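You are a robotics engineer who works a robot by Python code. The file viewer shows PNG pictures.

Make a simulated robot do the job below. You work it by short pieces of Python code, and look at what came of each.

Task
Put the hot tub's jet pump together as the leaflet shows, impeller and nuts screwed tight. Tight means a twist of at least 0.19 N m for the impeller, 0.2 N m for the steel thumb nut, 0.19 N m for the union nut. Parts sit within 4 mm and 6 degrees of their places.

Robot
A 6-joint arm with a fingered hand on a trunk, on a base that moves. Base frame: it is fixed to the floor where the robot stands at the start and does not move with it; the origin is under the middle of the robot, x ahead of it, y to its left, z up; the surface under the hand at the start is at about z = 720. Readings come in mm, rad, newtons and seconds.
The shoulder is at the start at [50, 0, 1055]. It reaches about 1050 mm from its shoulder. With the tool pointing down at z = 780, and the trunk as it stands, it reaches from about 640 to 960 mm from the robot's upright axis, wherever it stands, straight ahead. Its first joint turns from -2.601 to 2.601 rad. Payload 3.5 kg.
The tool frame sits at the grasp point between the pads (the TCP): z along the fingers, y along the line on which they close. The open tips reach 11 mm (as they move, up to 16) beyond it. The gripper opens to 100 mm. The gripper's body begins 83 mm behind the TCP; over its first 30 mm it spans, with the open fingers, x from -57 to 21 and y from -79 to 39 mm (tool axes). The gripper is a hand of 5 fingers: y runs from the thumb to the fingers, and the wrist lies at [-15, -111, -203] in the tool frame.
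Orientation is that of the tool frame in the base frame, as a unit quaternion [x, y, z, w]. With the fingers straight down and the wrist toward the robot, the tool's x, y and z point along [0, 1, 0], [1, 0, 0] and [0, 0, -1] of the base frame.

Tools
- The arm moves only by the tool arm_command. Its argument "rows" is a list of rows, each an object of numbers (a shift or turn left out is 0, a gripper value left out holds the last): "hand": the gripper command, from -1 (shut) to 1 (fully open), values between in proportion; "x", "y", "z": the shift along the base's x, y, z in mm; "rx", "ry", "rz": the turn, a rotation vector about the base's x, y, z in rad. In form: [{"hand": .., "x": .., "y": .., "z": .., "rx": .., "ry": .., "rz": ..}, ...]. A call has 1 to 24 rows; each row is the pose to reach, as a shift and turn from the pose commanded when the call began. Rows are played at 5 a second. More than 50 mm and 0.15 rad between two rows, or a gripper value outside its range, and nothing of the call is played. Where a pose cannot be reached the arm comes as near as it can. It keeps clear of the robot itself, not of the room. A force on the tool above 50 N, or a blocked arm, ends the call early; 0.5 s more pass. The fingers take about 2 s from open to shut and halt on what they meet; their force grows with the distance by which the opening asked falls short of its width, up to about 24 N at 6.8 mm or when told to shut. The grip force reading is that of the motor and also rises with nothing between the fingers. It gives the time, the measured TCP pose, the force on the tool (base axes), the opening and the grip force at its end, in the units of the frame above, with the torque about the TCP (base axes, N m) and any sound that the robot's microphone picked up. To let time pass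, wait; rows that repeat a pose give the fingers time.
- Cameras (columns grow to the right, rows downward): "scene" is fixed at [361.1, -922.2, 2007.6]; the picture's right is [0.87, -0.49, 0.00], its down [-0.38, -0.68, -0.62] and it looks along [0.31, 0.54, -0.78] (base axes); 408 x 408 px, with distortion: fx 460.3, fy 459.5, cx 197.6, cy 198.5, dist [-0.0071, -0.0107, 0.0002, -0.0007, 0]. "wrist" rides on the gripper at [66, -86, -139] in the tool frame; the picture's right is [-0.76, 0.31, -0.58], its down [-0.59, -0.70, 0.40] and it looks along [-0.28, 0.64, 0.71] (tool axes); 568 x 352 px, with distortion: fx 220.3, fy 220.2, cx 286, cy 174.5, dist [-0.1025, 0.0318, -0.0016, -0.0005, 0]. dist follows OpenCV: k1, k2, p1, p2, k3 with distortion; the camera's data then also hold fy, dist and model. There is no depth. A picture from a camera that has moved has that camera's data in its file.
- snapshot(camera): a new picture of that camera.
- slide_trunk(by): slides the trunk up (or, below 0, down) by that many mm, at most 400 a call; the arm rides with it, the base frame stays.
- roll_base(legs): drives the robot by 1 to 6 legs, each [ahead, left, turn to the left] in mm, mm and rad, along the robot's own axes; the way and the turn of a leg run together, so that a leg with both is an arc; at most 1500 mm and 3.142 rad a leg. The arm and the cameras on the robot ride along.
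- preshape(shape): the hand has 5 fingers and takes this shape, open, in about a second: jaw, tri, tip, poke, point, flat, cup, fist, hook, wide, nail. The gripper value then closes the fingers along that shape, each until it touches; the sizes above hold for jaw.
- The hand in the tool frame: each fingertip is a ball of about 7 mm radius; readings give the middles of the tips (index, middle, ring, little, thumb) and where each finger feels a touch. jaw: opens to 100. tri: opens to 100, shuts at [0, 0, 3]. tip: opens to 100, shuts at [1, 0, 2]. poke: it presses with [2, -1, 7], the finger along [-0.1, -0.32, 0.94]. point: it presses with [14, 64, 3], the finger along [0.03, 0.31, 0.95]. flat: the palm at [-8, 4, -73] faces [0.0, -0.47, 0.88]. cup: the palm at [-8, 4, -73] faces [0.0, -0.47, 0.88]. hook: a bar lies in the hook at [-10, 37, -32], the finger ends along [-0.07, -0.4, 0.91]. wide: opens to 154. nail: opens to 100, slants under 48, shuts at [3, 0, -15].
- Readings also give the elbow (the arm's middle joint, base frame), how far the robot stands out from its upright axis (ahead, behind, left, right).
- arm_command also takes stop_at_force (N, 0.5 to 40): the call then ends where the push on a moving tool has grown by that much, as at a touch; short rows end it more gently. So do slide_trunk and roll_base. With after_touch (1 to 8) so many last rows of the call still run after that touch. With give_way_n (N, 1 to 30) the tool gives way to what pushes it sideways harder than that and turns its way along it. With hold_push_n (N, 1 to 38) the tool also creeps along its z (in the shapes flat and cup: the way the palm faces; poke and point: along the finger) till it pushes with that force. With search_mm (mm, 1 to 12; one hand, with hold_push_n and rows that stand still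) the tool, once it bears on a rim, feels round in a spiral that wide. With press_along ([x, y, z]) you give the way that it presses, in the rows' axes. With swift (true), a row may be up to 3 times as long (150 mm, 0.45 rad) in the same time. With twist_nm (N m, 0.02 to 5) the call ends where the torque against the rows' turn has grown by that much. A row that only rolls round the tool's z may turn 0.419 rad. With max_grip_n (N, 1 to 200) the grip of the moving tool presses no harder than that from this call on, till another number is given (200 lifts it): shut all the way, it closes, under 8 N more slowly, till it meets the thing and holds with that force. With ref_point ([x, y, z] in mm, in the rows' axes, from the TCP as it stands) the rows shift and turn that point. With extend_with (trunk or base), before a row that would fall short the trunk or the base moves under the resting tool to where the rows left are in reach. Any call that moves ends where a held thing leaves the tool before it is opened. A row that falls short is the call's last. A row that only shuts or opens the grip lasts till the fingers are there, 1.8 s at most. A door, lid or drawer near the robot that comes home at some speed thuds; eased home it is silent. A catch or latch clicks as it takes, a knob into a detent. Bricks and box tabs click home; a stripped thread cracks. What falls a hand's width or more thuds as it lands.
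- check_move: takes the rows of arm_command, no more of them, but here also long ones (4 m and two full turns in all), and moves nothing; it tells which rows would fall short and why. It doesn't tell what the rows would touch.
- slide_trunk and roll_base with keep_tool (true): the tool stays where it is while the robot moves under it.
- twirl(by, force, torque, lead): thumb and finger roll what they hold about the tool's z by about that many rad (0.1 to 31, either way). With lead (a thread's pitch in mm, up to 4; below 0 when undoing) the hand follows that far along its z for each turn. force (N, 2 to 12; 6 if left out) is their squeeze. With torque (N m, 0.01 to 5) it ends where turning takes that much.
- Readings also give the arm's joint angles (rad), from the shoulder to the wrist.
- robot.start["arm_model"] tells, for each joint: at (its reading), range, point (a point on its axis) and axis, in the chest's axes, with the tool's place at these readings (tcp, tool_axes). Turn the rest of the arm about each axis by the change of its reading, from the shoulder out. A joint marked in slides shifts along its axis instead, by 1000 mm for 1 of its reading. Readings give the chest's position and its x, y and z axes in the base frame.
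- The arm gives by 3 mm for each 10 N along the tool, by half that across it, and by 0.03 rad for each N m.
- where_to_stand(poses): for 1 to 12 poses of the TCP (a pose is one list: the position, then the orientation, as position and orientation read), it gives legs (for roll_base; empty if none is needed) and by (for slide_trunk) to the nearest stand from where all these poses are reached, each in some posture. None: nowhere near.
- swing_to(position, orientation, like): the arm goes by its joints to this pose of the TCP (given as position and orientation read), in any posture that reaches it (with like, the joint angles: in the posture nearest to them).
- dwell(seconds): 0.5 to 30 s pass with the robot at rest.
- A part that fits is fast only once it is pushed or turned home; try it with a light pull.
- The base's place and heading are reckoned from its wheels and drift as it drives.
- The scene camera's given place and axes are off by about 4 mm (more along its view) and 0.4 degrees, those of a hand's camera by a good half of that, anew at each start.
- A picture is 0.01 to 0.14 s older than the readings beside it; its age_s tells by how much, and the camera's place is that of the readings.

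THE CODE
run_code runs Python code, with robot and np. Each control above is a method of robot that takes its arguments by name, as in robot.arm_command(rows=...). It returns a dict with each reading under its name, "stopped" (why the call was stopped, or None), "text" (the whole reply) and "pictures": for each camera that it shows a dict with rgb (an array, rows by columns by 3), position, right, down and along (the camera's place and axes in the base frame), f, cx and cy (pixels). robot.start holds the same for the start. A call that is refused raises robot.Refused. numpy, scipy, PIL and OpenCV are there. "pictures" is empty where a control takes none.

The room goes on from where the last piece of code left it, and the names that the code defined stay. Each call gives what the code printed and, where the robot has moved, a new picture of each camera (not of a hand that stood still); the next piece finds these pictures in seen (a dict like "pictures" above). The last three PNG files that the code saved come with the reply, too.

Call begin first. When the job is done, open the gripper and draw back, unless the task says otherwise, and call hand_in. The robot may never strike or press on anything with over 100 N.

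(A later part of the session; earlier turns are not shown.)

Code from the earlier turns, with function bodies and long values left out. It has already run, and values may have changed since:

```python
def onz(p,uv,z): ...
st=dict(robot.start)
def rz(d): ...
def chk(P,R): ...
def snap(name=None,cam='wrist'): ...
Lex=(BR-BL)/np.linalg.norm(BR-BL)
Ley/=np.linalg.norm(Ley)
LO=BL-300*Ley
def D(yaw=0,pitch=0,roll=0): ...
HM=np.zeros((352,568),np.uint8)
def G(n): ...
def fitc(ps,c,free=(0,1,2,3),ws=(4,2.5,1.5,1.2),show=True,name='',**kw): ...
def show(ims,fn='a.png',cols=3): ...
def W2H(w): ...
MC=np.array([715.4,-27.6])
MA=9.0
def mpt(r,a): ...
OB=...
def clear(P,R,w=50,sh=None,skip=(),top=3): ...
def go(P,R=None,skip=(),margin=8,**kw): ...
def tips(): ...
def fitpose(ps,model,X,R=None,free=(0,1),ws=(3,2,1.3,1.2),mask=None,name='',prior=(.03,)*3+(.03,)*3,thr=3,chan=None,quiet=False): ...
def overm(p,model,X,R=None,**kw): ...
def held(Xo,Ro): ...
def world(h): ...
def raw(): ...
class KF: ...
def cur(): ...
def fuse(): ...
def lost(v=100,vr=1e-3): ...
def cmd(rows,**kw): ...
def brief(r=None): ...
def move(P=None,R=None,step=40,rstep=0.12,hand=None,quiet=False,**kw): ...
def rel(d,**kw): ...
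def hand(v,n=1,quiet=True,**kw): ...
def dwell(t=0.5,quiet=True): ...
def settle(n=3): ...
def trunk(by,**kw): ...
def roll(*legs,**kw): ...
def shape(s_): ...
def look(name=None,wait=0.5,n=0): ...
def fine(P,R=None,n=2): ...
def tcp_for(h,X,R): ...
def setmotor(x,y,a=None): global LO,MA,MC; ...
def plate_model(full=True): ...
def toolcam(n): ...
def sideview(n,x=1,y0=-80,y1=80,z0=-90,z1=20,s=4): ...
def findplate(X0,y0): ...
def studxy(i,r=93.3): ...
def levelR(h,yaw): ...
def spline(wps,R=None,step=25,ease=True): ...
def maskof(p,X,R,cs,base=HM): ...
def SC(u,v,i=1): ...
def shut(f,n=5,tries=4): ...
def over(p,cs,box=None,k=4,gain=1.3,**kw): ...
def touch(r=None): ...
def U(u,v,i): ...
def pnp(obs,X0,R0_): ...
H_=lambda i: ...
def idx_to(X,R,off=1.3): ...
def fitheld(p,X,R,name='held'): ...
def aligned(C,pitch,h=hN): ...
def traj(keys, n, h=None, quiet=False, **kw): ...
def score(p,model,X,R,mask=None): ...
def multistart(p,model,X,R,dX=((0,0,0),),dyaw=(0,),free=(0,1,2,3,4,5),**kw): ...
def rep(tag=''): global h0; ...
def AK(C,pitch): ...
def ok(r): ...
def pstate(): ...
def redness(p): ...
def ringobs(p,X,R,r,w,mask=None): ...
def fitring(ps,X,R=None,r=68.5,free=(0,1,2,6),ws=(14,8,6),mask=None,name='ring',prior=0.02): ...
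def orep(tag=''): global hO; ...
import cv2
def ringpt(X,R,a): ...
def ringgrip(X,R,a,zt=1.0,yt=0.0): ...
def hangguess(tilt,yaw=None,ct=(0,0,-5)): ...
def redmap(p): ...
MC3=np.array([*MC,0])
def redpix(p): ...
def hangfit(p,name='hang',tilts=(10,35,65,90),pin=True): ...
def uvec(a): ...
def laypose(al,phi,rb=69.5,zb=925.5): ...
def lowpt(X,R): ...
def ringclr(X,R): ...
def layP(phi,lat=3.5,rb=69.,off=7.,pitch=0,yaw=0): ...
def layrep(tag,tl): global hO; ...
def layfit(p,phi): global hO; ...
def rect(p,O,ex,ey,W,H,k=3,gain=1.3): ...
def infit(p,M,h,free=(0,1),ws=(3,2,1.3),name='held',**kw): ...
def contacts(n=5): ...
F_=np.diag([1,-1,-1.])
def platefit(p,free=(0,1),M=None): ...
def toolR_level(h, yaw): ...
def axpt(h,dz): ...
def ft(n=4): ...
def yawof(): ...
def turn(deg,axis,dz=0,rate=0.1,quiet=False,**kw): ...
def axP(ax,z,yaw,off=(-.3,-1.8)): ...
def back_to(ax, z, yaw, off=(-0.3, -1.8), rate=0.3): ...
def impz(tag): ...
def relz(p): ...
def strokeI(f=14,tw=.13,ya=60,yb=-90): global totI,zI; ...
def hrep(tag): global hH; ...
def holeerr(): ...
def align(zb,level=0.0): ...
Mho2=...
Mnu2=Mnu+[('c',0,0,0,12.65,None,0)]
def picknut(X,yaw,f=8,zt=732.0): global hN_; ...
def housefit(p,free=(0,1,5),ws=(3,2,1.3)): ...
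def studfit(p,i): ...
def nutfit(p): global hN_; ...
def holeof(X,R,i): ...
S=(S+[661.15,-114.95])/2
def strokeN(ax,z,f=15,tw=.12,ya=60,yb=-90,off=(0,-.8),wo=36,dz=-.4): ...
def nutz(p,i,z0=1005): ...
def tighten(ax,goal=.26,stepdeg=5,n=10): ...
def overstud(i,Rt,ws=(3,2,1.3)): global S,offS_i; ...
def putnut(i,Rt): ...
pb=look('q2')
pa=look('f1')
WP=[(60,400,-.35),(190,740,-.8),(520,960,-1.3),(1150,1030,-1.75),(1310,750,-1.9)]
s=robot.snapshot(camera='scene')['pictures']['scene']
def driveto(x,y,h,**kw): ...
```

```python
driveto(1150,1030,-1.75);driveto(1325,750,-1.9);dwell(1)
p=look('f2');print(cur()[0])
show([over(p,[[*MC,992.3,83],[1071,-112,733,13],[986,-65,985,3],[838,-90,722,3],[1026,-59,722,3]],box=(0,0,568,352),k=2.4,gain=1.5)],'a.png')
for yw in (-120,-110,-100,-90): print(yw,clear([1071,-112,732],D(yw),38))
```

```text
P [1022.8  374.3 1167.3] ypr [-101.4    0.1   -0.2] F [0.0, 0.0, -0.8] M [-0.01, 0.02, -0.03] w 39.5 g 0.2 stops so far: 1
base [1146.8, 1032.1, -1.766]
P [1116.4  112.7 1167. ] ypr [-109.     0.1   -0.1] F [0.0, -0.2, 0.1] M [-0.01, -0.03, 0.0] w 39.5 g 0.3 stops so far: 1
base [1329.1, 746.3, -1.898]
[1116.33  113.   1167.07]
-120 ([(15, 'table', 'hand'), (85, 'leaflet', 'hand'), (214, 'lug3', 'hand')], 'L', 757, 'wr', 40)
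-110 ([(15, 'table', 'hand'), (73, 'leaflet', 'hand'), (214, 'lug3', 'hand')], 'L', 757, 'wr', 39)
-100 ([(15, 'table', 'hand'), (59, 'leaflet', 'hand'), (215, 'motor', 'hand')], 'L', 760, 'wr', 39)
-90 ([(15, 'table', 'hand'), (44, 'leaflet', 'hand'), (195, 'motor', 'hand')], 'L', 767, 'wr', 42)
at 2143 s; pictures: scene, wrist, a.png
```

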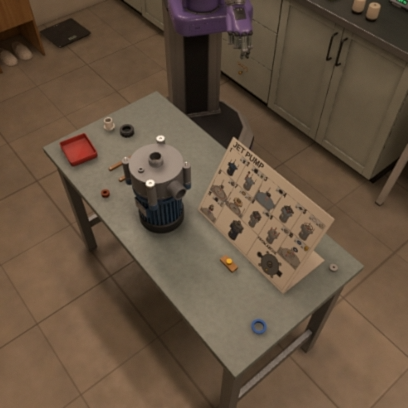

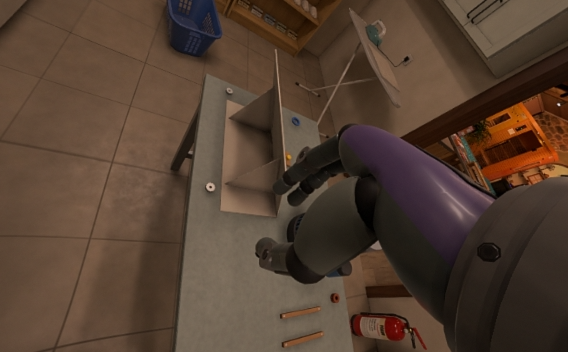

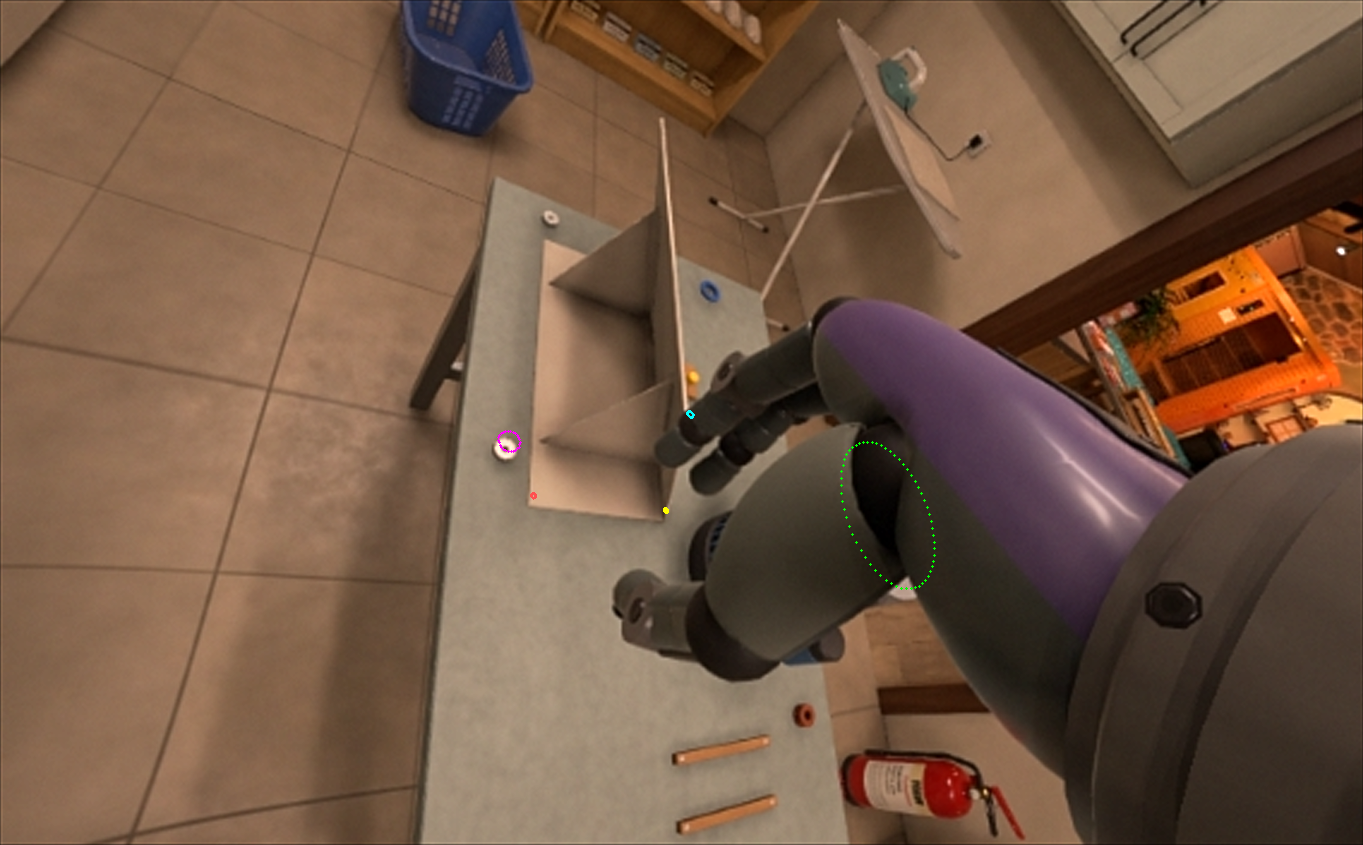

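```python
X0=onz(p,(506/2.4-.3,448/2.4-.3),733);print(X0)
OB['gusset']=(985,-128,720,800,38)
go([1100,-40,900],D(-115));go([1060,-70,800],D(-118));settle(1);qa=look('a1')
go([X0[0],X0[1],775],D(-115));qb=look('a2')
X,_=fitpose([qa,qb],Mnu2,X0,np.eye(3),free=(0,1),ws=(6,3,2,1.3),name='nut');ch=fitc([qa,qb],[*X,3.85],ws=(2,1.3),name='hole',pol=1)
print(clear([*X[:2],732],D(-115),38))
show([over(q,[[*X,12.6]],size=700,pad=50) for q in (qa,qb)],'b.png')
```

```text
[1072.55 -101.97  733.  ]
P [1100.1  -40.4  899.4] ypr [-115.     0.1   -0.1] F [0.6, 0.5, -0.9] M [0.01, 0.01, -0.01] w 39.5 g 0.0 stops so far: 1
P [1059.9  -70.6  799.7] ypr [-117.9   -0.    -0. ] F [-0.5, 0.4, -0.4] M [-0.01, -0.02, -0.01] w 39.5 g 0.0 stops so far: 1
P [1072.4 -102.1  774.8] ypr [-115.    0.   -0.] F [-0.1, 0.1, 0.6] M [0.02, 0.03, -0.02] w 39.5 g 0.1 stops so far: 1
nut X [1071.82 -100.54  733.  ] axis [0. 0.] yaw 0.0 n [68, 72] med 0.34
hole [1072.99  -99.92  734.72    3.31] n [16, 16] med 0.16
([(-1, 'gusset', 'hand'), (15, 'table', 'hand'), (85, 'leaflet', 'hand')], 'L', 745, 'wr', 39)
at 2150 s; pictures: scene, wrist, b.png
```

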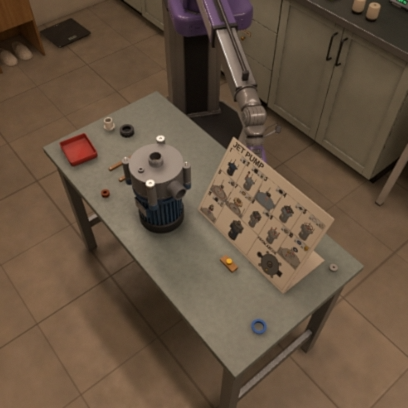

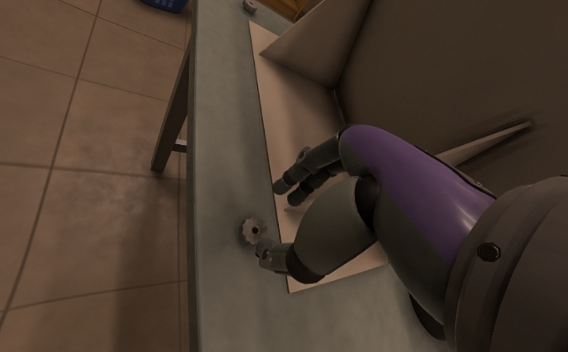

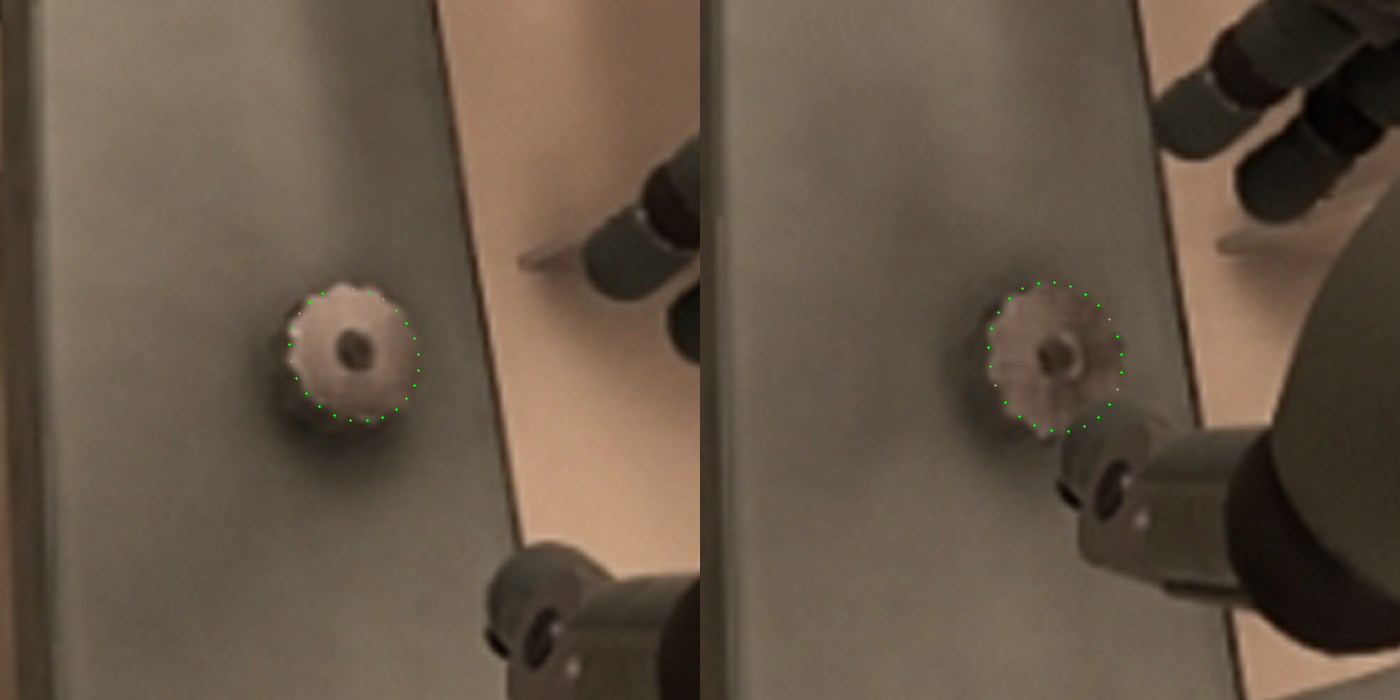

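```python
print(onz(qb,(287,209),722),onz(qb,(289,292),722))
OB['gusset']=(975,-130,720,790,30)
move([*X[:2],770],D(-108),quiet=True)
p=picknut(X,-108)
```

```text
[1025.09 -131.42  722.  ] [1027.24  -45.02  722.  ]
nut X [1071.38 -101.17  733.  ] axis [0. 0.] yaw 0.0 n [72] med 0.33
P [1071.7 -101.8  732.1] ypr [-108.    0.    0.] F [0.5, -0.1, 0.4] M [0.0, 0.02, -0.01] w 39.5 g 0.0 stops so far: 1
P [1072.3 -101.8  732.6] ypr [-108.1    0.2    0. ] F [-0.2, 0.1, -0.1] M [0.01, 0.02, 0.01] w 19.5 g 5.5 mean force: [0.23, -0.02, 0.18] | touch: [[4.4, 10.7, 3.6], [-8.6, 11.7, 4.1], -, -, [-0.6, -12.8, 2.5]] | stops so far: 1
P [1072.1 -101.9  742.5] ypr [-108.1    0.2    0. ] F [0.2, 0.5, -0.9] M [0.01, 0.0, -0.01] w 19.4 g 5.5 touch: [[6.0, 10.0, 4.3], [-8.1, 11.3, 3.7], -, -, [-1.1, -12.2, 3.4]] | stops so far: 1
F [-0.1  -0.2  -0.39] M [-0.01  0.02  0.  ]
contacts [[4.8, 9.8, 4.3], [-8.3, 11.6, 4.4], [-1.1, -13.1, 3.0]] centre [-3.26 -0.35] r 12.96
held [-2.42  0.87 -0.44] axis [0. 0.]
hole [-1.36  1.13 -0.44] axis [0. 0.]
at 2164 s; pictures: scene, wrist, b.png
```

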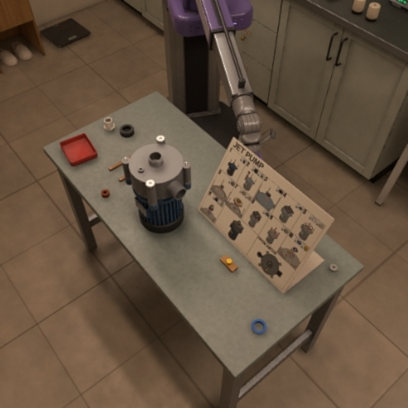

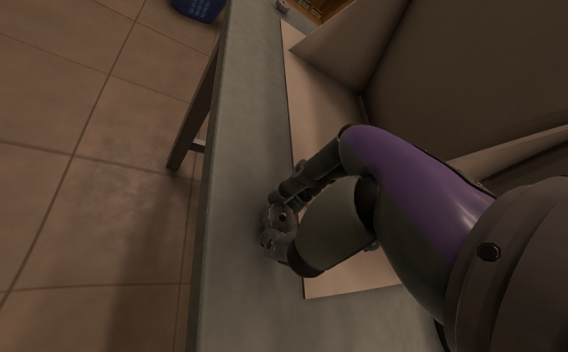

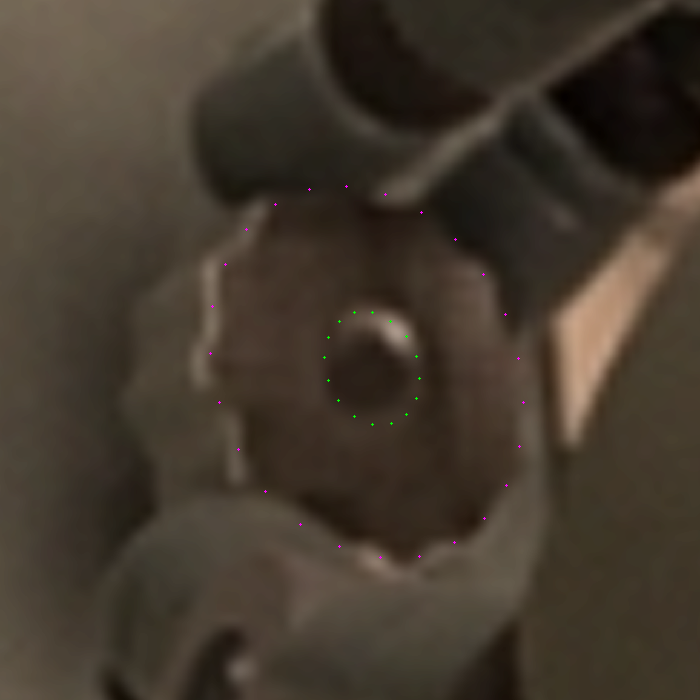

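```python
OB['tray']=(578,402,720,745,85)
wp=[[1060,-60,775],[1020,60,790],[850,220,800],[590,262,790]]
for w_,yw in zip(wp,(-112,-120,-135,-145)): print(clear(w_,D(yw),20),chk(np.array(w_,float),D(yw))['text'][:25])
r=spline(wp,D(-145),step=28);assert not r['stopped']
p=look('a3')
show([over(p,[[590,262,720,14]],box=(0,0,568,352),k=2,gain=1.5)],'a.png')
```

```text
([(45, 'gusset', 'hand'), (58, 'table', 'hand'), (62, 'leaflet', 'hand')], 'L', 701, 'wr', 41) every row is in reach
fin
([(73, 'table', 'hand'), (111, 'leaflet', 'hand'), (129, 'gusset', 'hand')], 'L', 603, 'wr', 41) every row is in reach
fin
([(83, 'table', 'hand'), (146, 'stud0', 'hand'), (147, 'cup', 'hand')], 'L', 566, 'wr', 41) every row is in reach
fin
([(65, 'tray', 'hand'), (73, 'table', 'hand'), (151, 'cup', 'hand')], 'L', 745, 'wr', 43) every row is in reach
fin
P [590.3 262.4 790.2] ypr [-145.    -0.    -0.1] F [0.0, 0.3, -0.3] M [-0.02, 0.0, -0.01] w 20.4 g 5.7 touch: [[4.7, 10.2, 2.9], [-8.3, 10.8, 2.5], -, -, [-0.7, -12.9, 2.6]] | stops so far: 1
at 2170 s; pictures: scene, wrist, a.png
```

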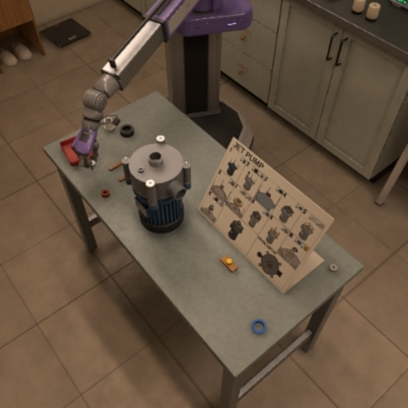

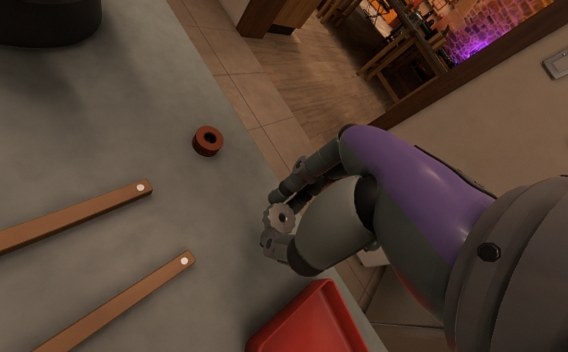

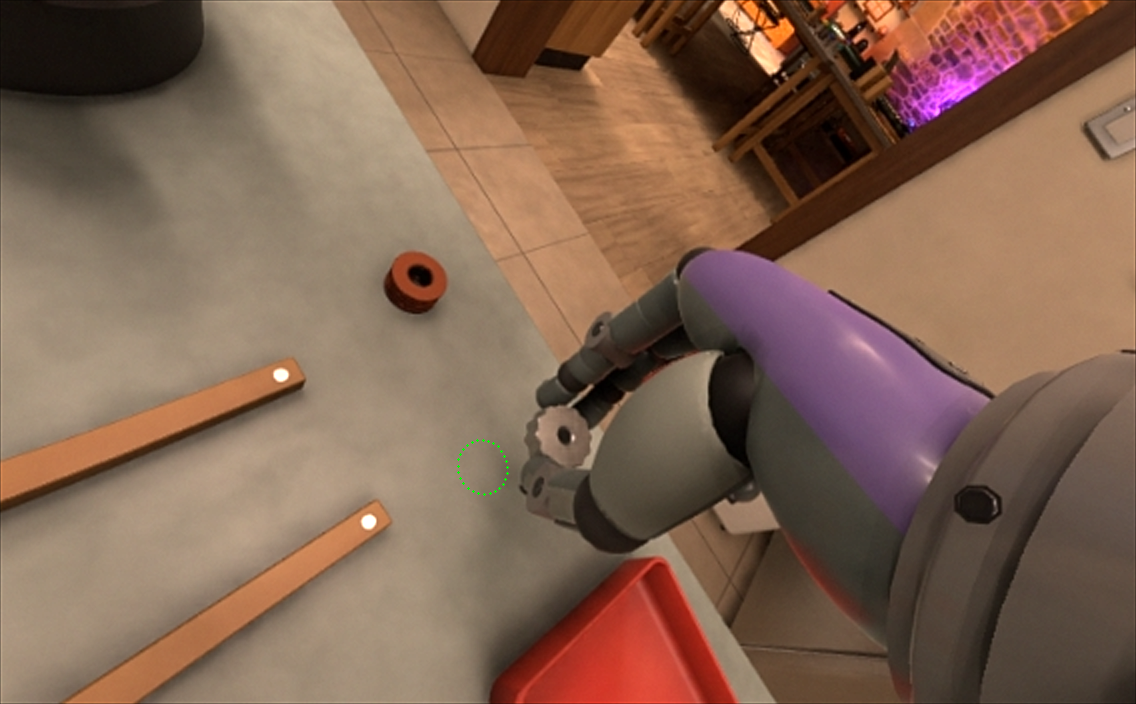

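```python
r=move([585,260,742],step=10,quiet=True);r=move([585,260,729],step=1.5,stop_at_force=2.5)
hand(W2H(38),4,max_grip_n=200);r=rel([0,0,40],step=10,quiet=True);p=look('a4')
X,_=fitpose(p,Mnu2,[583,262,733],np.eye(3),free=(0,1),ws=(5,3,2,1.3),name='nut')
go([700,350,1000],D(-135));go([1116,113,1165],D(-109))
driveto(1150,1030,-1.75)
for w in WP[:3][::-1]: driveto(*w)
driveto(0,-100,0.0);dwell(1)
```

```text
P [584.7 259.4 732.4] ypr [-145.     0.    -0.1] F [0.6, 0.0, 0.9] M [-0.02, 0.01, -0.01] w 20.7 g 6.4 touch: [[5.3, 10.0, 3.1], [-7.6, 11.5, 4.6], -, -, [-0.6, -13.1, 3.2]] | stops so far: 1 | stopped in row 9: force
nut X [583.25 260.74 733.  ] axis [0. 0.] yaw 0.0 n [73] med 0.22
P [ 699.7  349.7 1000.4] ypr [-135.    -0.     0.1] F [-0.1, 0.8, 0.0] M [0.01, -0.04, 0.01] w 39.1 g 0.0 stops so far: 1
P [1116.6  112.5 1165.2] ypr [-109.    -0.1    0. ] F [0.9, -0.1, 0.7] M [-0.01, 0.0, 0.0] w 39.1 g 0.0 stops so far: 1
P [1027.9  373.6 1165. ] ypr [-100.8   -0.2    0.2] F [0.2, -0.9, 0.4] M [0.01, -0.02, 0.03] w 39.1 g 0.1 stops so far: 1
base [1147.2, 1030.4, -1.754]
P [ 689.   308.6 1165.3] ypr [-75.1  -0.1   0.2] F [-0.4, -0.8, -0.5] M [0.0, 0.02, 0.04] w 39.1 g 0.0 stops so far: 1
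base [515.9, 954.2, -1.303]
P [ 634.6  246.4 1164.8] ypr [-47.8  -0.2   0.2] F [0.9, 0.4, 0.3] M [0.0, 0.01, 0.0] w 39.1 g 0.2 stops so far: 1
base [183.7, 735.8, -0.826]
P [ 683.8  166.8 1165.2] ypr [-20.6  -0.1   0.2] F [0.9, -0.2, 1.0] M [-0.01, -0.01, 0.0] w 39.1 g 0.1 stops so far: 1
base [57.4, 394.0, -0.353]
P [ 667.7  -91.2 1164.9] ypr [-0.5 -0.2  0.2] F [-0.2, 1.0, 0.5] M [-0.01, 0.01, -0.01] w 39.1 g 0.0 stops so far: 1
base [3.4, -93.9, -0.003]
at 2199 s; pictures: scene, wrist
```

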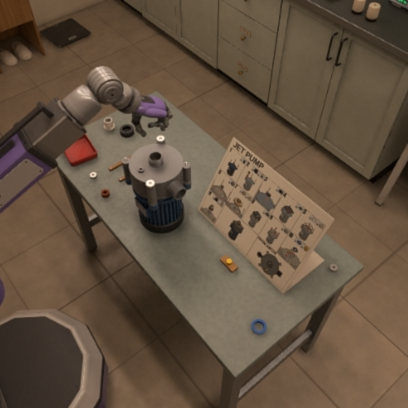

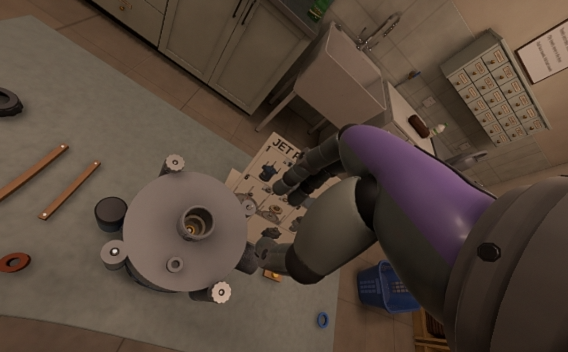

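```python
go([720,-50,1110],D(-8));settle(2);p=look('b1')
Mho3=[m for m in Mho2[:4]]+[Mho2[4+i] for i in (1,3)]
best=None
for dx in (-12,0,12):
    for dy in (-12,0,12):
        X,R=fitpose(p,Mho3,[MC[0]+dx,MC[1]+dy,992.3],rz(MA),free=(0,1,5),ws=(7,4,2,1.3),mask=HM,quiet=True);sc_=score(p,Mho3,X,R,HM)
        if best is None or sc_>best[0]: best=(sc_,X,R)
_,XH,RHw=best;yw=np.degrees(np.arctan2(RHw[1,0],RHw[0,0]));print(best[0],XH,yw)
dM=XH[:2]-np.array([717.3,-39.9]);setmotor(XH[0]-.3,XH[1]-.6,yw)
show([overm(p,Mho2,XH,RHw,size=800,pad=10)],'a.png')
go([640,200,1080],D(25));go([600+dM[0],230+dM[1],830],D(22));settle(1);qa=look('b2')
show([over(qa,[[583+dM[0],255+dM[1],733,13]],size=600,pad=40)],'b.png')
```

```text
P [ 720.1  -50.6 1109.7] ypr [-7.9  0.1  0. ] F [1.2, -0.2, -0.2] M [-0.02, -0.01, -0.01] w 39.1 g 0.1 stops so far: 1
72 [716.75 -34.66 992.3 ] 7.6637053951912115
P [ 640.3  200.2 1079.7] ypr [25.  -0.  -0.1] F [-0.6, 0.2, 0.3] M [0.02, -0.01, -0.01] w 39.1 g 0.1 stops so far: 1
P [599.2 234.8 830.3] ypr [22.  -0.1  0. ] F [-0.3, 0.7, -0.1] M [-0.02, 0.01, 0.01] w 39.1 g 0.1 stops so far: 1
at 2208 s; pictures: scene, wrist, a.png, b.png
```

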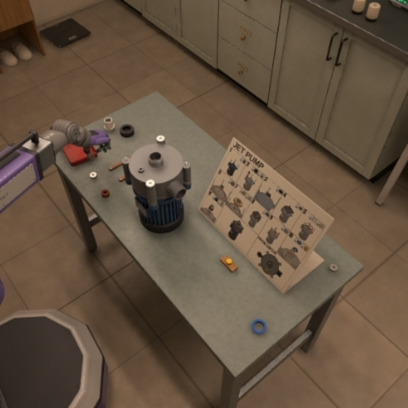

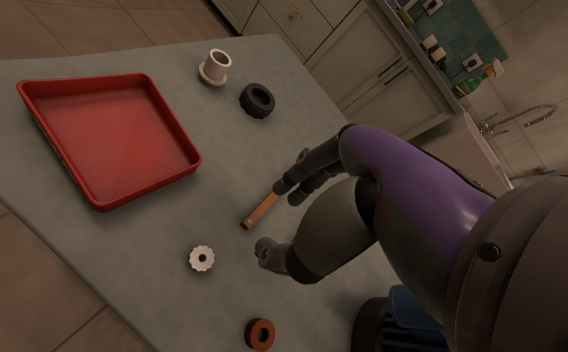

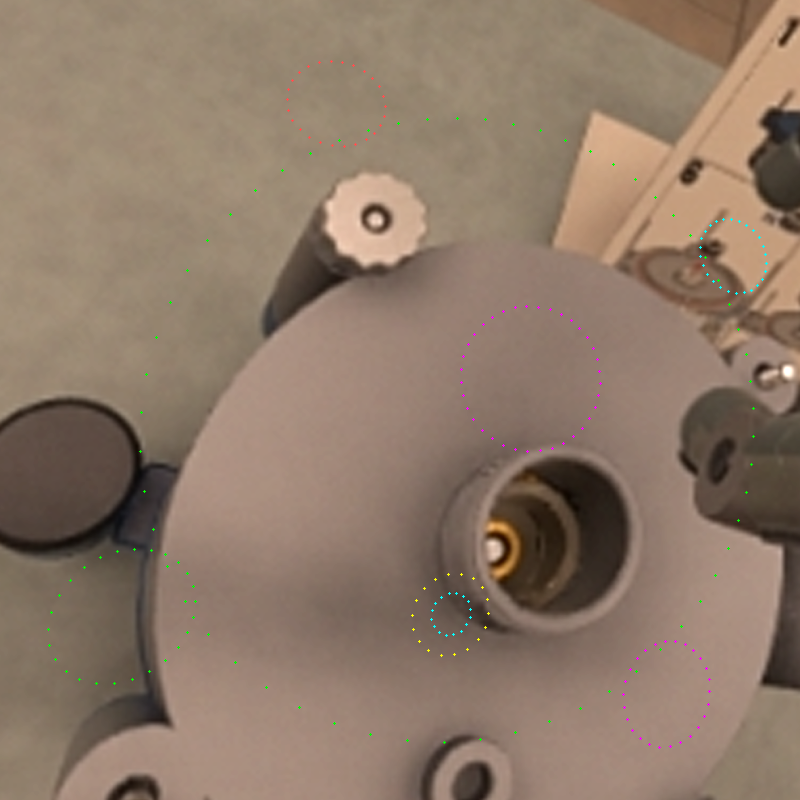

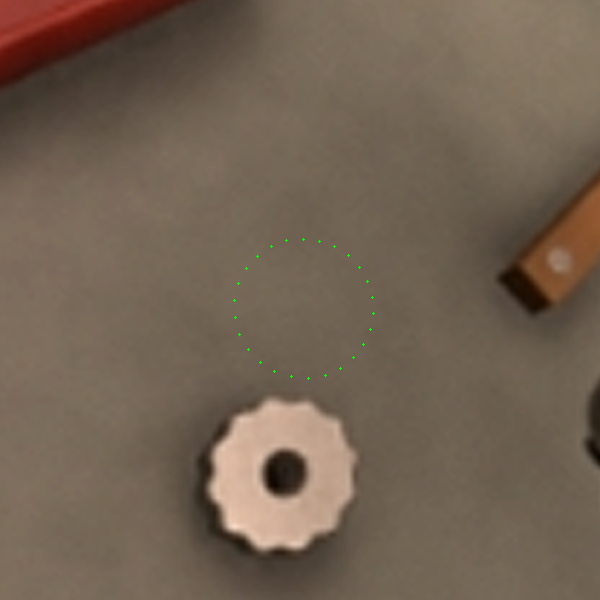

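```python
def locate(p,rng=60,name='pump'):
    # coarse search for the dark inlet mouth and the lid, then the edge fit
    best=None
    for dx in range(-rng,rng+1,12):
        for dy in range(-rng,rng+1,12):
            X,R=fitpose(p,Mho3[:2],[MC[0]+dx,MC[1]+dy,992.3],rz(MA),free=(0,1),ws=(8,4,2),mask=HM,quiet=True);sc_=score(p,Mho3[:2],X,R,HM)
            if best is None or sc_>best[0]: best=(sc_,X)
    b2=None
    for da in (-4,-2,0,2,4):
        X,R=fitpose(p,Mho3,best[1],rz(MA+da),free=(0,1,5),ws=(4,2,1.3),mask=HM,quiet=True);sc_=score(p,Mho3,X,R,HM)
        if b2 is None or sc_>b2[0]: b2=(sc_,X,R)
    yw=np.degrees(np.arctan2(b2[2][1,0],b2[2][0,0]));print(name,b2[0],b2[1],round(yw,2));return b2[1],b2[2],yw
p=G('b1');XH,RHw,yw=locate(p,48)
show([overm(p,Mho2,XH,RHw,size=800,pad=10)],'a.png')
X0=onz(qa,(202.3,258),733);X,_=fitpose(qa,Mnu2,X0,np.eye(3),free=(0,1),ws=(4,2,1.3),name='nut')
```

```text
pump 238 [684.53 -55.75 992.3 ] 5.59
nut X [561.64 238.81 733.  ] axis [0. 0.] yaw 0.0 n [70] med 0.23
at 2208 s; pictures: a.png
```

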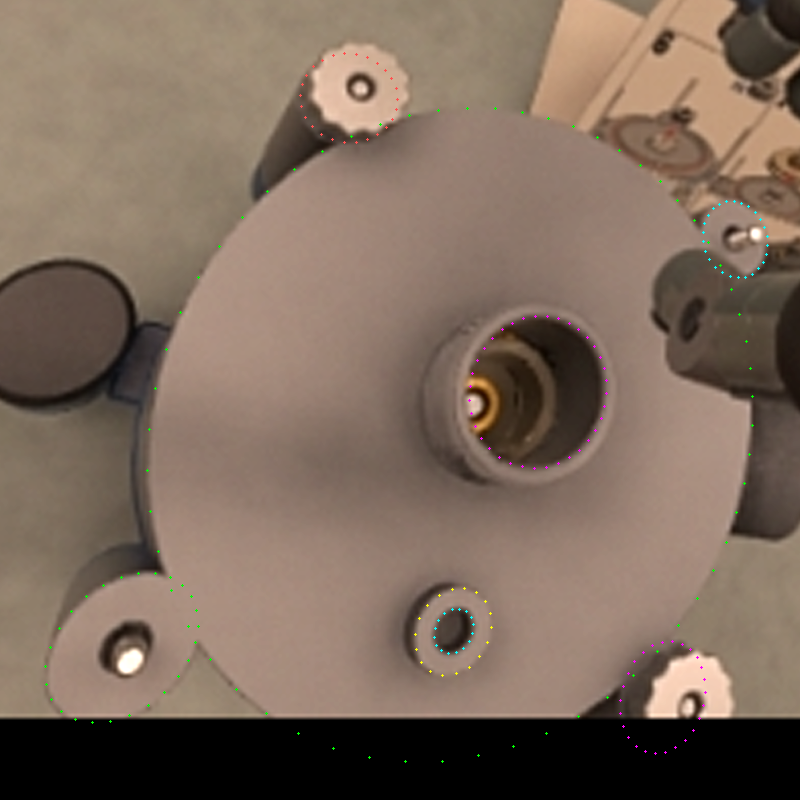

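```python
MA=8.1
def reframe(xy,a):
    global MC,MA,LO,Lex,Ley,MC3
    Rz=rz(a-MA);f=lambda v:Rz[:2,:2]@(np.array(v[:2],float)-MC)+np.array(xy[:2])
    for k,v in list(OB.items()): OB[k]=(*f(v),*v[2:])
    LO=np.array([*f(LO),LO[2]]);Lex=Rz@Lex;Ley=Rz@Ley;MC=np.array(xy[:2],float);MA=a;MC3=np.array([*MC,0])
def frompump(v,ref=((717.1,-40.8),8.1)):
    return rz(MA-ref[1])[:2,:2]@(np.array(v[:2],float)-ref[0])+MC
reframe(XH[:2]+[-.3,-.6],yw)
go([600,230,900],D(22));r=roll((-34,-8,0));dwell(1)
go([X[0]+10,X[1]-15,800],D(24));settle(1);qa=look('b3')
best=None
for dx in (-6,0,6):
    for dy in (-6,0,6):
        X1,_=fitpose(qa,Mnu2,X+[dx,dy,0],np.eye(3),free=(0,1),ws=(5,3,2,1.3),quiet=True);sc_=score(qa,Mnu2,X1,np.eye(3),None)
        if best is None or sc_>best[0]: best=(sc_,X1)
print(best);X=best[1]
go([*X[:2],770],D(24));p=picknut(X,24)
```

```text
P [600.  230.1 900.2] ypr [22.  -0.   0.1] F [0.2, -0.7, 0.9] M [-0.07, 0.03, -0.02] w 39.1 g 0.0 stops so far: 1
P [566.6 221.4 900.3] ypr [22.  -0.1  0.3] F [-0.3, 0.9, 0.6] M [-0.02, -0.02, -0.02] w 39.1 g 0.1 stops so far: 1
base [-33.3, -101.4, -0.003]
P [571.6 224.3 799.5] ypr [24.  -0.  -0.1] F [0.1, -0.2, -0.1] M [0.01, -0.03, -0.02] w 39.1 g 0.1 stops so far: 1
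(np.int64(104), array([561.65, 238.97, 733.  ]))
P [561.6 239.3 769.8] ypr [24. -0.  0.] F [-0.4, 0.7, 0.3] M [-0.01, 0.02, 0.01] w 39.1 g 0.1 stops so far: 1
nut X [562.75 238.98 733.  ] axis [0. 0.] yaw 0.0 n [73] med 0.32
P [563.1 239.5 732.2] ypr [24. -0.  0.] F [-1.2, -0.3, 0.5] M [-0.02, 0.03, -0.05] w 39.1 g 0.1 stops so far: 1
P [562.9 239.5 732.4] ypr [24. -0.  0.] F [1.0, -0.4, 1.0] M [0.02, 0.03, 0.0] w 18.8 g 5.3 mean force: [0.25, -0.09, 0.98] | touch: [[6.5, 10.5, 4.3], [-6.2, 11.7, 5.0], -, -, [1.3, -13.9, 3.4]] | stops so far: 1
P [562.9 239.3 742.6] ypr [24. -0.  0.] F [-0.3, 0.1, -0.8] M [-0.02, 0.02, -0.02] w 18.8 g 5.6 touch: [[6.1, 10.4, 4.0], [-4.7, 10.6, 4.0], -, -, [0.3, -14.6, 3.2]] | stops so far: 1
F [-0.36 -0.43 -0.64] M [0.   0.   0.03]
contacts [[5.9, 11.1, 3.9], [-4.9, 11.2, 4.0], [-0.2, -14.2, 2.9]] centre [ 0.39 -0.96] r 13.25
held [ 0.06  0.02 -0.57] axis [0. 0.]
hole [-0.05  0.1  -0.57] axis [0. 0.]
at 2226 s; pictures: scene, wrist, b.png
```

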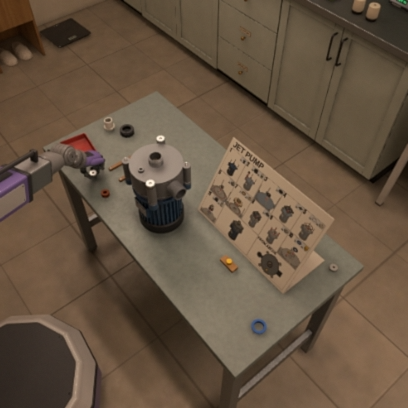

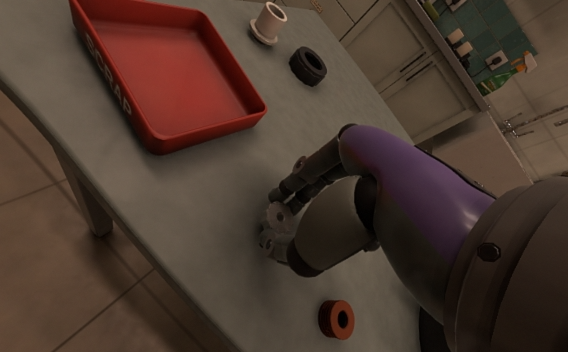

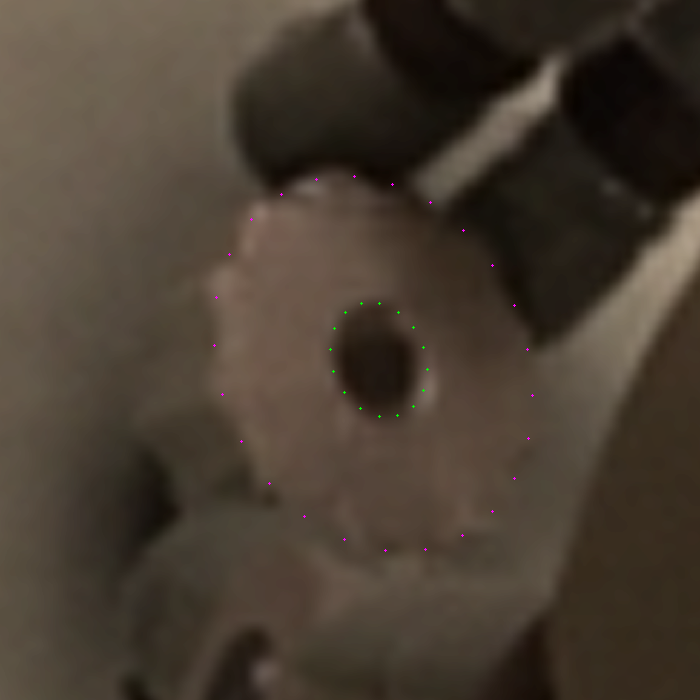

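```python
hN_=(np.array([.4,-.7,-1.4]),F_);Rt=D(-4)
print(chk(np.array([*mpt(93.3,135),1005]),D(8))['text'][:30])
r=spline([[570,235,790],[600,190,860],[620,170,1050]],Rt,step=24);assert not r['stopped']
cxy=overstud(1,Rt,ws=(6,3,2,1.3))
```

```text
every row is in reach
fingerti
P [ 620.2  170.2 1049.9] ypr [-4.1  0.   0. ] F [-0.1, -0.1, 0.7] M [-0.01, 0.02, -0.02] w 18.8 g 5.6 touch: [[5.2, 10.9, 4.3], [-5.1, 10.4, 3.8], -, -, [-0.1, -13.5, 2.9]] | stops so far: 1
P [ 612.5    3.  1050.4] ypr [-4. -0.  0.] F [-0.7, -0.3, -0.3] M [-0.02, 0.0, -0.01] w 18.8 g 5.7 touch: [[6.4, 10.9, 3.9], [-5.4, 10.6, 4.1], -, -, [-0.5, -14.1, 3.3]] | stops so far: 1
housing X [684.15 -57.05 992.3 ] axis [0. 0.] yaw 5.66 n [151] med 0.22
tip [ 611.12    0.89 1004.8     1.9 ] n [16] med 0.14
hole [611.99   2.09] off [-0.87 -1.21]
held [-0.  -0.4 -1.4] axis [0. 0.]
contacts [[5.9, 10.7, 4.0], [-5.0, 10.9, 4.0], [0.0, -13.9, 2.7]] centre [ 0.2  -0.94] r 12.96
at 2236 s; pictures: scene, wrist, b.png
```

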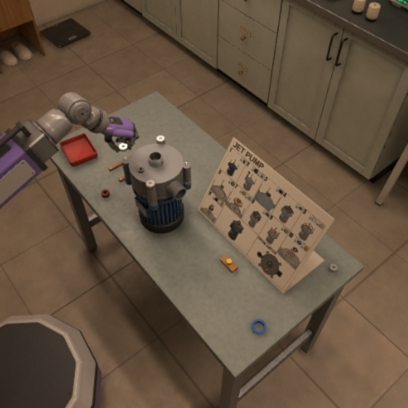

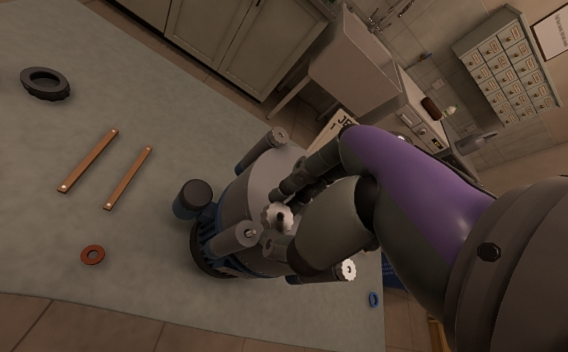

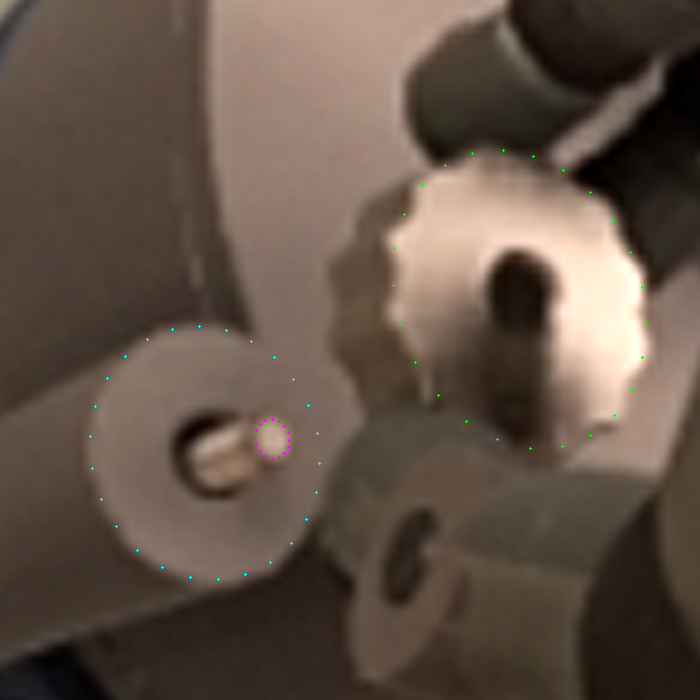

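```python
reframe([684.0,-57.6],5.66)
hN_=(np.array([.1,-.6,-1.4]),F_)
z=putnut(1,Rt)
if z>=1008.5:
    r=rel([0,0,-(z-1004)],step=1.0,stop_at_force=3);a=ft(1);z=cur()[0][2]
if z<1008.5:
    AXn=S.copy();r=hand(-1,2,max_grip_n=10);r=turn(-86,AXn,hold_push_n=2,twist_nm=0.12);a=ft(1);tot=86
```

```text
P [ 612.     0.8 1021.5] ypr [-4.  0.  0.] F [-0.1, -0.7, -0.2] M [0.01, -0.05, 0.0] w 20.5 g 5.1 touch: [[7.2, 11.2, 3.9], [-4.8, 11.5, 4.4], -, -, [0.9, -13.6, 4.1]] | stops so far: 1
P [ 612.1    0.6 1007.8] ypr [-4.  0.  0.] F [-0.9, -0.4, 1.0] M [0.02, -0.02, -0.03] w 18.9 g 6.7 touch: [[6.3, 11.7, 4.3], [-5.5, 9.4, 2.5], -, -, [-0.5, -13.3, 3.1]] | stops so far: 1 | stopped in row 15: force
F [0.41 0.03 0.46] M [-0.01 -0.03  0.  ]
held [ 0.35 -0.11 -1.4 ] axis [0. 0.]
nut [ 612.18    0.83 1009.2 ]
60 ([(38, 'shaft', 'hand'), (78, 'stud0', 'hand'), (79, 'stud2', 'hand')], 'L', 558, 'wr', 80) every row is in reach
-90 ([(40, 'shaft', 'hand'), (80, 'stud2', 'hand'), (83, 'lug2', 'hand')], 'L', 621, 'wr', 108) every row is in reach
P [ 609.1    0.  1005.4] ypr [-90.1   0.    0. ] F [0.6, 0.8, 2.5] M [0.06, -0.02, 0.04] w 19.6 g 9.9 touch: [[8.3, 11.1, 4.3], [-6.9, 8.8, 2.9], -, -, [0.4, -14.8, 2.5]] | stops so far: 1
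F [0.66 1.17 2.76] M [0.06 0.   0.03]
at 2247 s; pictures: scene, wrist, b.png
```

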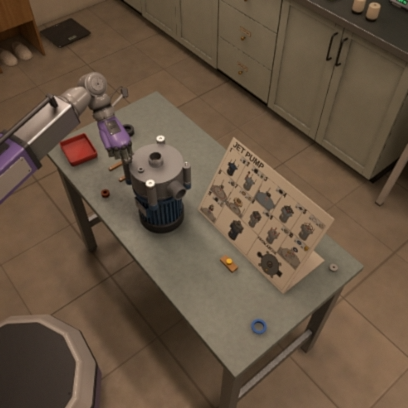

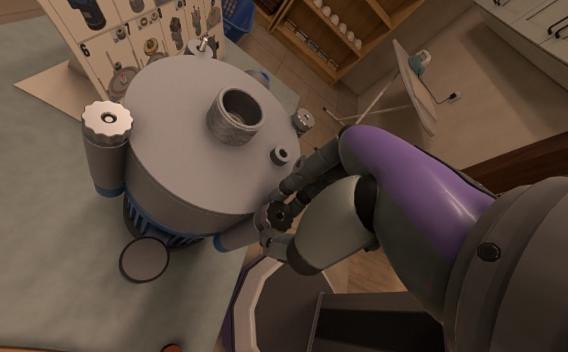

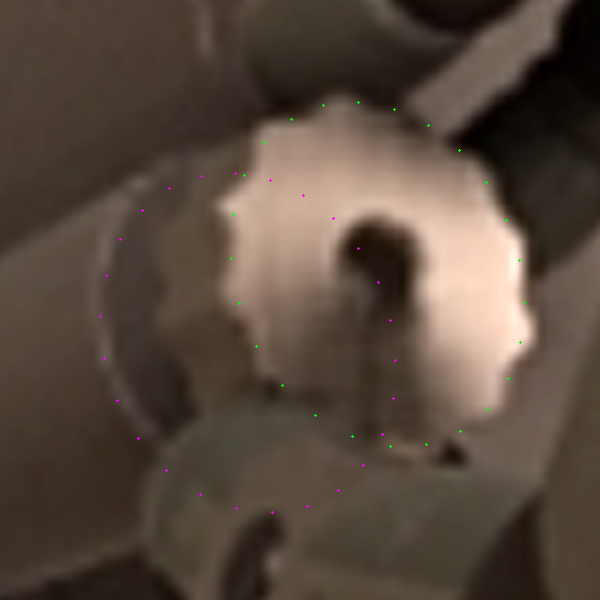

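```python
AXn=np.array([611.1,.9]);zN=1006.0
for k in range(9):
    r,d=strokeN(AXn,zN,dz=-.3);tot+=d;zN=max(1004.7,zN-d/360*.9);print('total',round(tot))
    if r['stopped']: break
a=ft(2)
if r['stopped'] and tot>1050 and yawof()>-35: a=tighten(AXn,stepdeg=6,n=14)
```

```text
P [ 610.6   -0.1 1005.2] ypr [-90.1   0.1   0. ] F [-1.6, 3.2, -1.1] M [0.02, -0.03, 0.06] w 19.3 g 14.9 touch: [[5.7, 11.8, 2.6], [-5.8, 9.4, 2.7], -, -, [-0.7, -13.4, 2.5]] | stops so far: 1
total 236
P [ 611.6   -0.8 1006. ] ypr [-90.   -0.   -0.1] F [2.6, 3.0, -0.4] M [0.01, -0.02, -0.04] w 20.3 g 14.9 touch: [[5.6, 8.7, 2.4], [-8.1, 9.3, 2.7], -, -, [-0.6, -15.4, 1.6]] | stops so far: 1
total 386
P [ 611.4   -0.  1004.6] ypr [-90.    0.    0.1] F [-1.3, 1.6, -0.2] M [0.0, 0.01, 0.03] w 19.2 g 10.5 touch: [[7.1, 10.1, 4.1], [-7.5, 8.8, 3.5], -, -, [0.5, -13.7, 2.6]] | stops so far: 1
total 536
P [ 610.7    0.7 1004.9] ypr [-90.    0.    0.1] F [-3.3, 0.4, 0.7] M [-0.03, 0.02, 0.0] w 19.9 g 15.3 touch: [[7.8, 12.3, 3.2], [-5.5, 11.7, 2.8], -, -, [-0.5, -12.1, 1.5]] | stops so far: 1
total 686
P [ 611.1   -0.  1004.1] ypr [-90.   0.  -0.] F [-1.8, 3.8, -0.5] M [0.01, -0.02, 0.01] w 19.2 g 14.7 touch: [[6.0, 12.4, 3.1], [-4.6, 12.1, 2.6], -, -, [-0.7, -13.9, 4.2]] | stops so far: 1
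total 836
P [ 611.2    0.6 1004.2] ypr [-90.    0.1   0. ] F [1.3, 2.7, -0.6] M [0.0, 0.01, 0.03] w 16.6 g 15.0 touch: [[6.9, 8.6, 3.9], [-7.9, 10.9, 3.3], -, -, [-2.5, -13.7, 3.4]] | stops so far: 1
total 986
P [ 610.4    0.7 1004.6] ypr [-90.   -0.1   0. ] F [-0.5, -0.1, 0.6] M [-0.01, 0.0, 0.02] w 16.9 g 15.5 touch: [[6.9, 10.7, 4.0], [-5.9, 8.5, 3.2], -, -, [1.0, -13.9, 3.2]] | stops so far: 1
total 1137
P [ 610.4    0.6 1005.4] ypr [-37.9  -0.3   0. ] F [-1.5, 0.8, 0.8] M [-0.04, 0.02, 0.11] w 18.0 g 14.9 touch: [[7.1, 12.5, 4.0], [-6.5, 10.3, 2.9], -, -, [0.4, -11.7, 3.4]] | stops so far: 1 | stopped in row 15: the torque grew by the amount asked; the commanded pose is now the measured one
total 1234
F [-2.53 -0.68  1.  ] M [-0.04  0.01  0.12]
at 2352 s; pictures: scene, wrist
```

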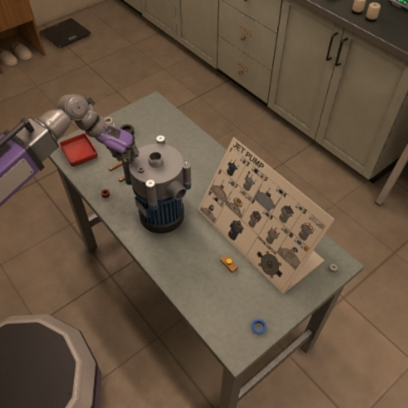

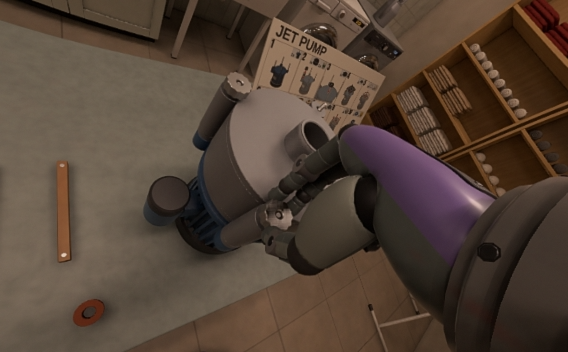

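```python
hand(W2H(36),3,max_grip_n=200);r=back_to(AXn,1004.4,35,(0,-.8),rate=.14);r=hand(-1,3,max_grip_n=15)
a=tighten(AXn,stepdeg=6,n=18)
```

```text
F [-1.    2.6  -0.06] M [-0.02  0.03 -0.04]
F [-0.26  3.85  1.82] M [-0.03 -0.03 -0.03]
   yaw 28.9 w 5.4 g 23.7 mean force: [-0.17, 3.36, 1.86] | touch: [[10.7, 6.8, 1.8], [-3.3, 10.8, 4.5], -, -, [-0.9, -13.1, 1.2]] | stops so far: 1
F [ 4.28 12.42  2.26] M [ 0.03 -0.04  0.1 ]
   yaw 22.9 w 0.0 g 24.3 mean force: [8.49, 6.83, 0.2] | touch: [-, [-8.6, -0.9, 3.0], -, -, -] | stops so far: 1
F [ 7.18  1.36 -2.34] M [ 0.03 -0.03  0.09]
   yaw 22.9 w 0.0 g 24.7 mean force: [6.8, 1.13, -2.36] | touch: [-, [-8.8, -5.5, 0.4], -, -, -] | stops so far: 1
at 2368 s; pictures: scene, wrist
```

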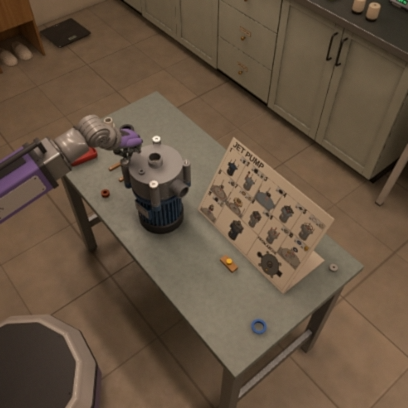

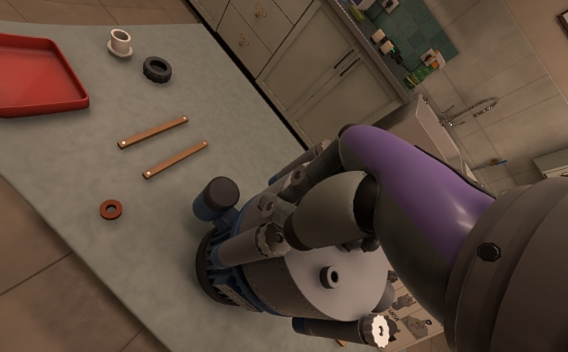

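```python
print(st['text']);print(tips())
p=snap('e1') if False else look('e1',wait=0)
s1=robot.snapshot(camera='scene')['pictures']['scene']
show([cv2.resize(p['rgb'][120:352,150:420],None,fx=4,fy=4,interpolation=cv2.INTER_CUBIC)],'a.png')
show([cv2.resize(q['rgb'][120:250,100:220],None,fx=6,fy=6,interpolation=cv2.INTER_CUBIC) for q in (s,s1)],'b.png')
```

```text
time: 2367.4
position: [616.7, 1.4, 1003.6]
orientation: [0.552, 0.834, 0.002, 0.002]
ft_force: [7.0, 0.8, -1.9]
mean force: [6.8, 1.13, -2.36]
moment: [0.03, -0.04, 0.09]
gripper_width: 0.0
grip_force: 24.7
shape: tri
fingertips: [[7.9, 0.6, -0.4], [-9.3, -4.0, 1.2], [-23.3, -18.8, -55.8], [-31.2, -16.8, -62.0], [14.1, 4.0, -0.9]]
touch: [-, [-8.8, -5.5, 0.4], -, -, -]
joint angles: [-0.087, 1.738, 0.0, 0.028, 0.209, -1.119, -0.347]
elbow: [419.6, -65.5, 1190.2]
trunk travel left (down, up): [-617.0, 93.0]
robot x, y, heading: [-33.2, -101.4, -0.003]
stands out: [697.0, 323.0, 310.0, 310.0]
chest position: [-29.5, -98.9, 1121.5]
chest axes: [[1.0, -0.0015, -0.0015], [0.0015, 1.0, -0.001], [0.0015, 0.001, 1.0]]
stops so far: 1
[[ 614.09    9.11 1004.09]
 [ 616.57   -8.52 1002.49]
 [ 608.05  -27.23 1059.42]
 [ 612.94  -33.73 1065.65]
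 [ 614.8    16.14 1004.6 ]]
at 2372 s; pictures: a.png, b.png
```

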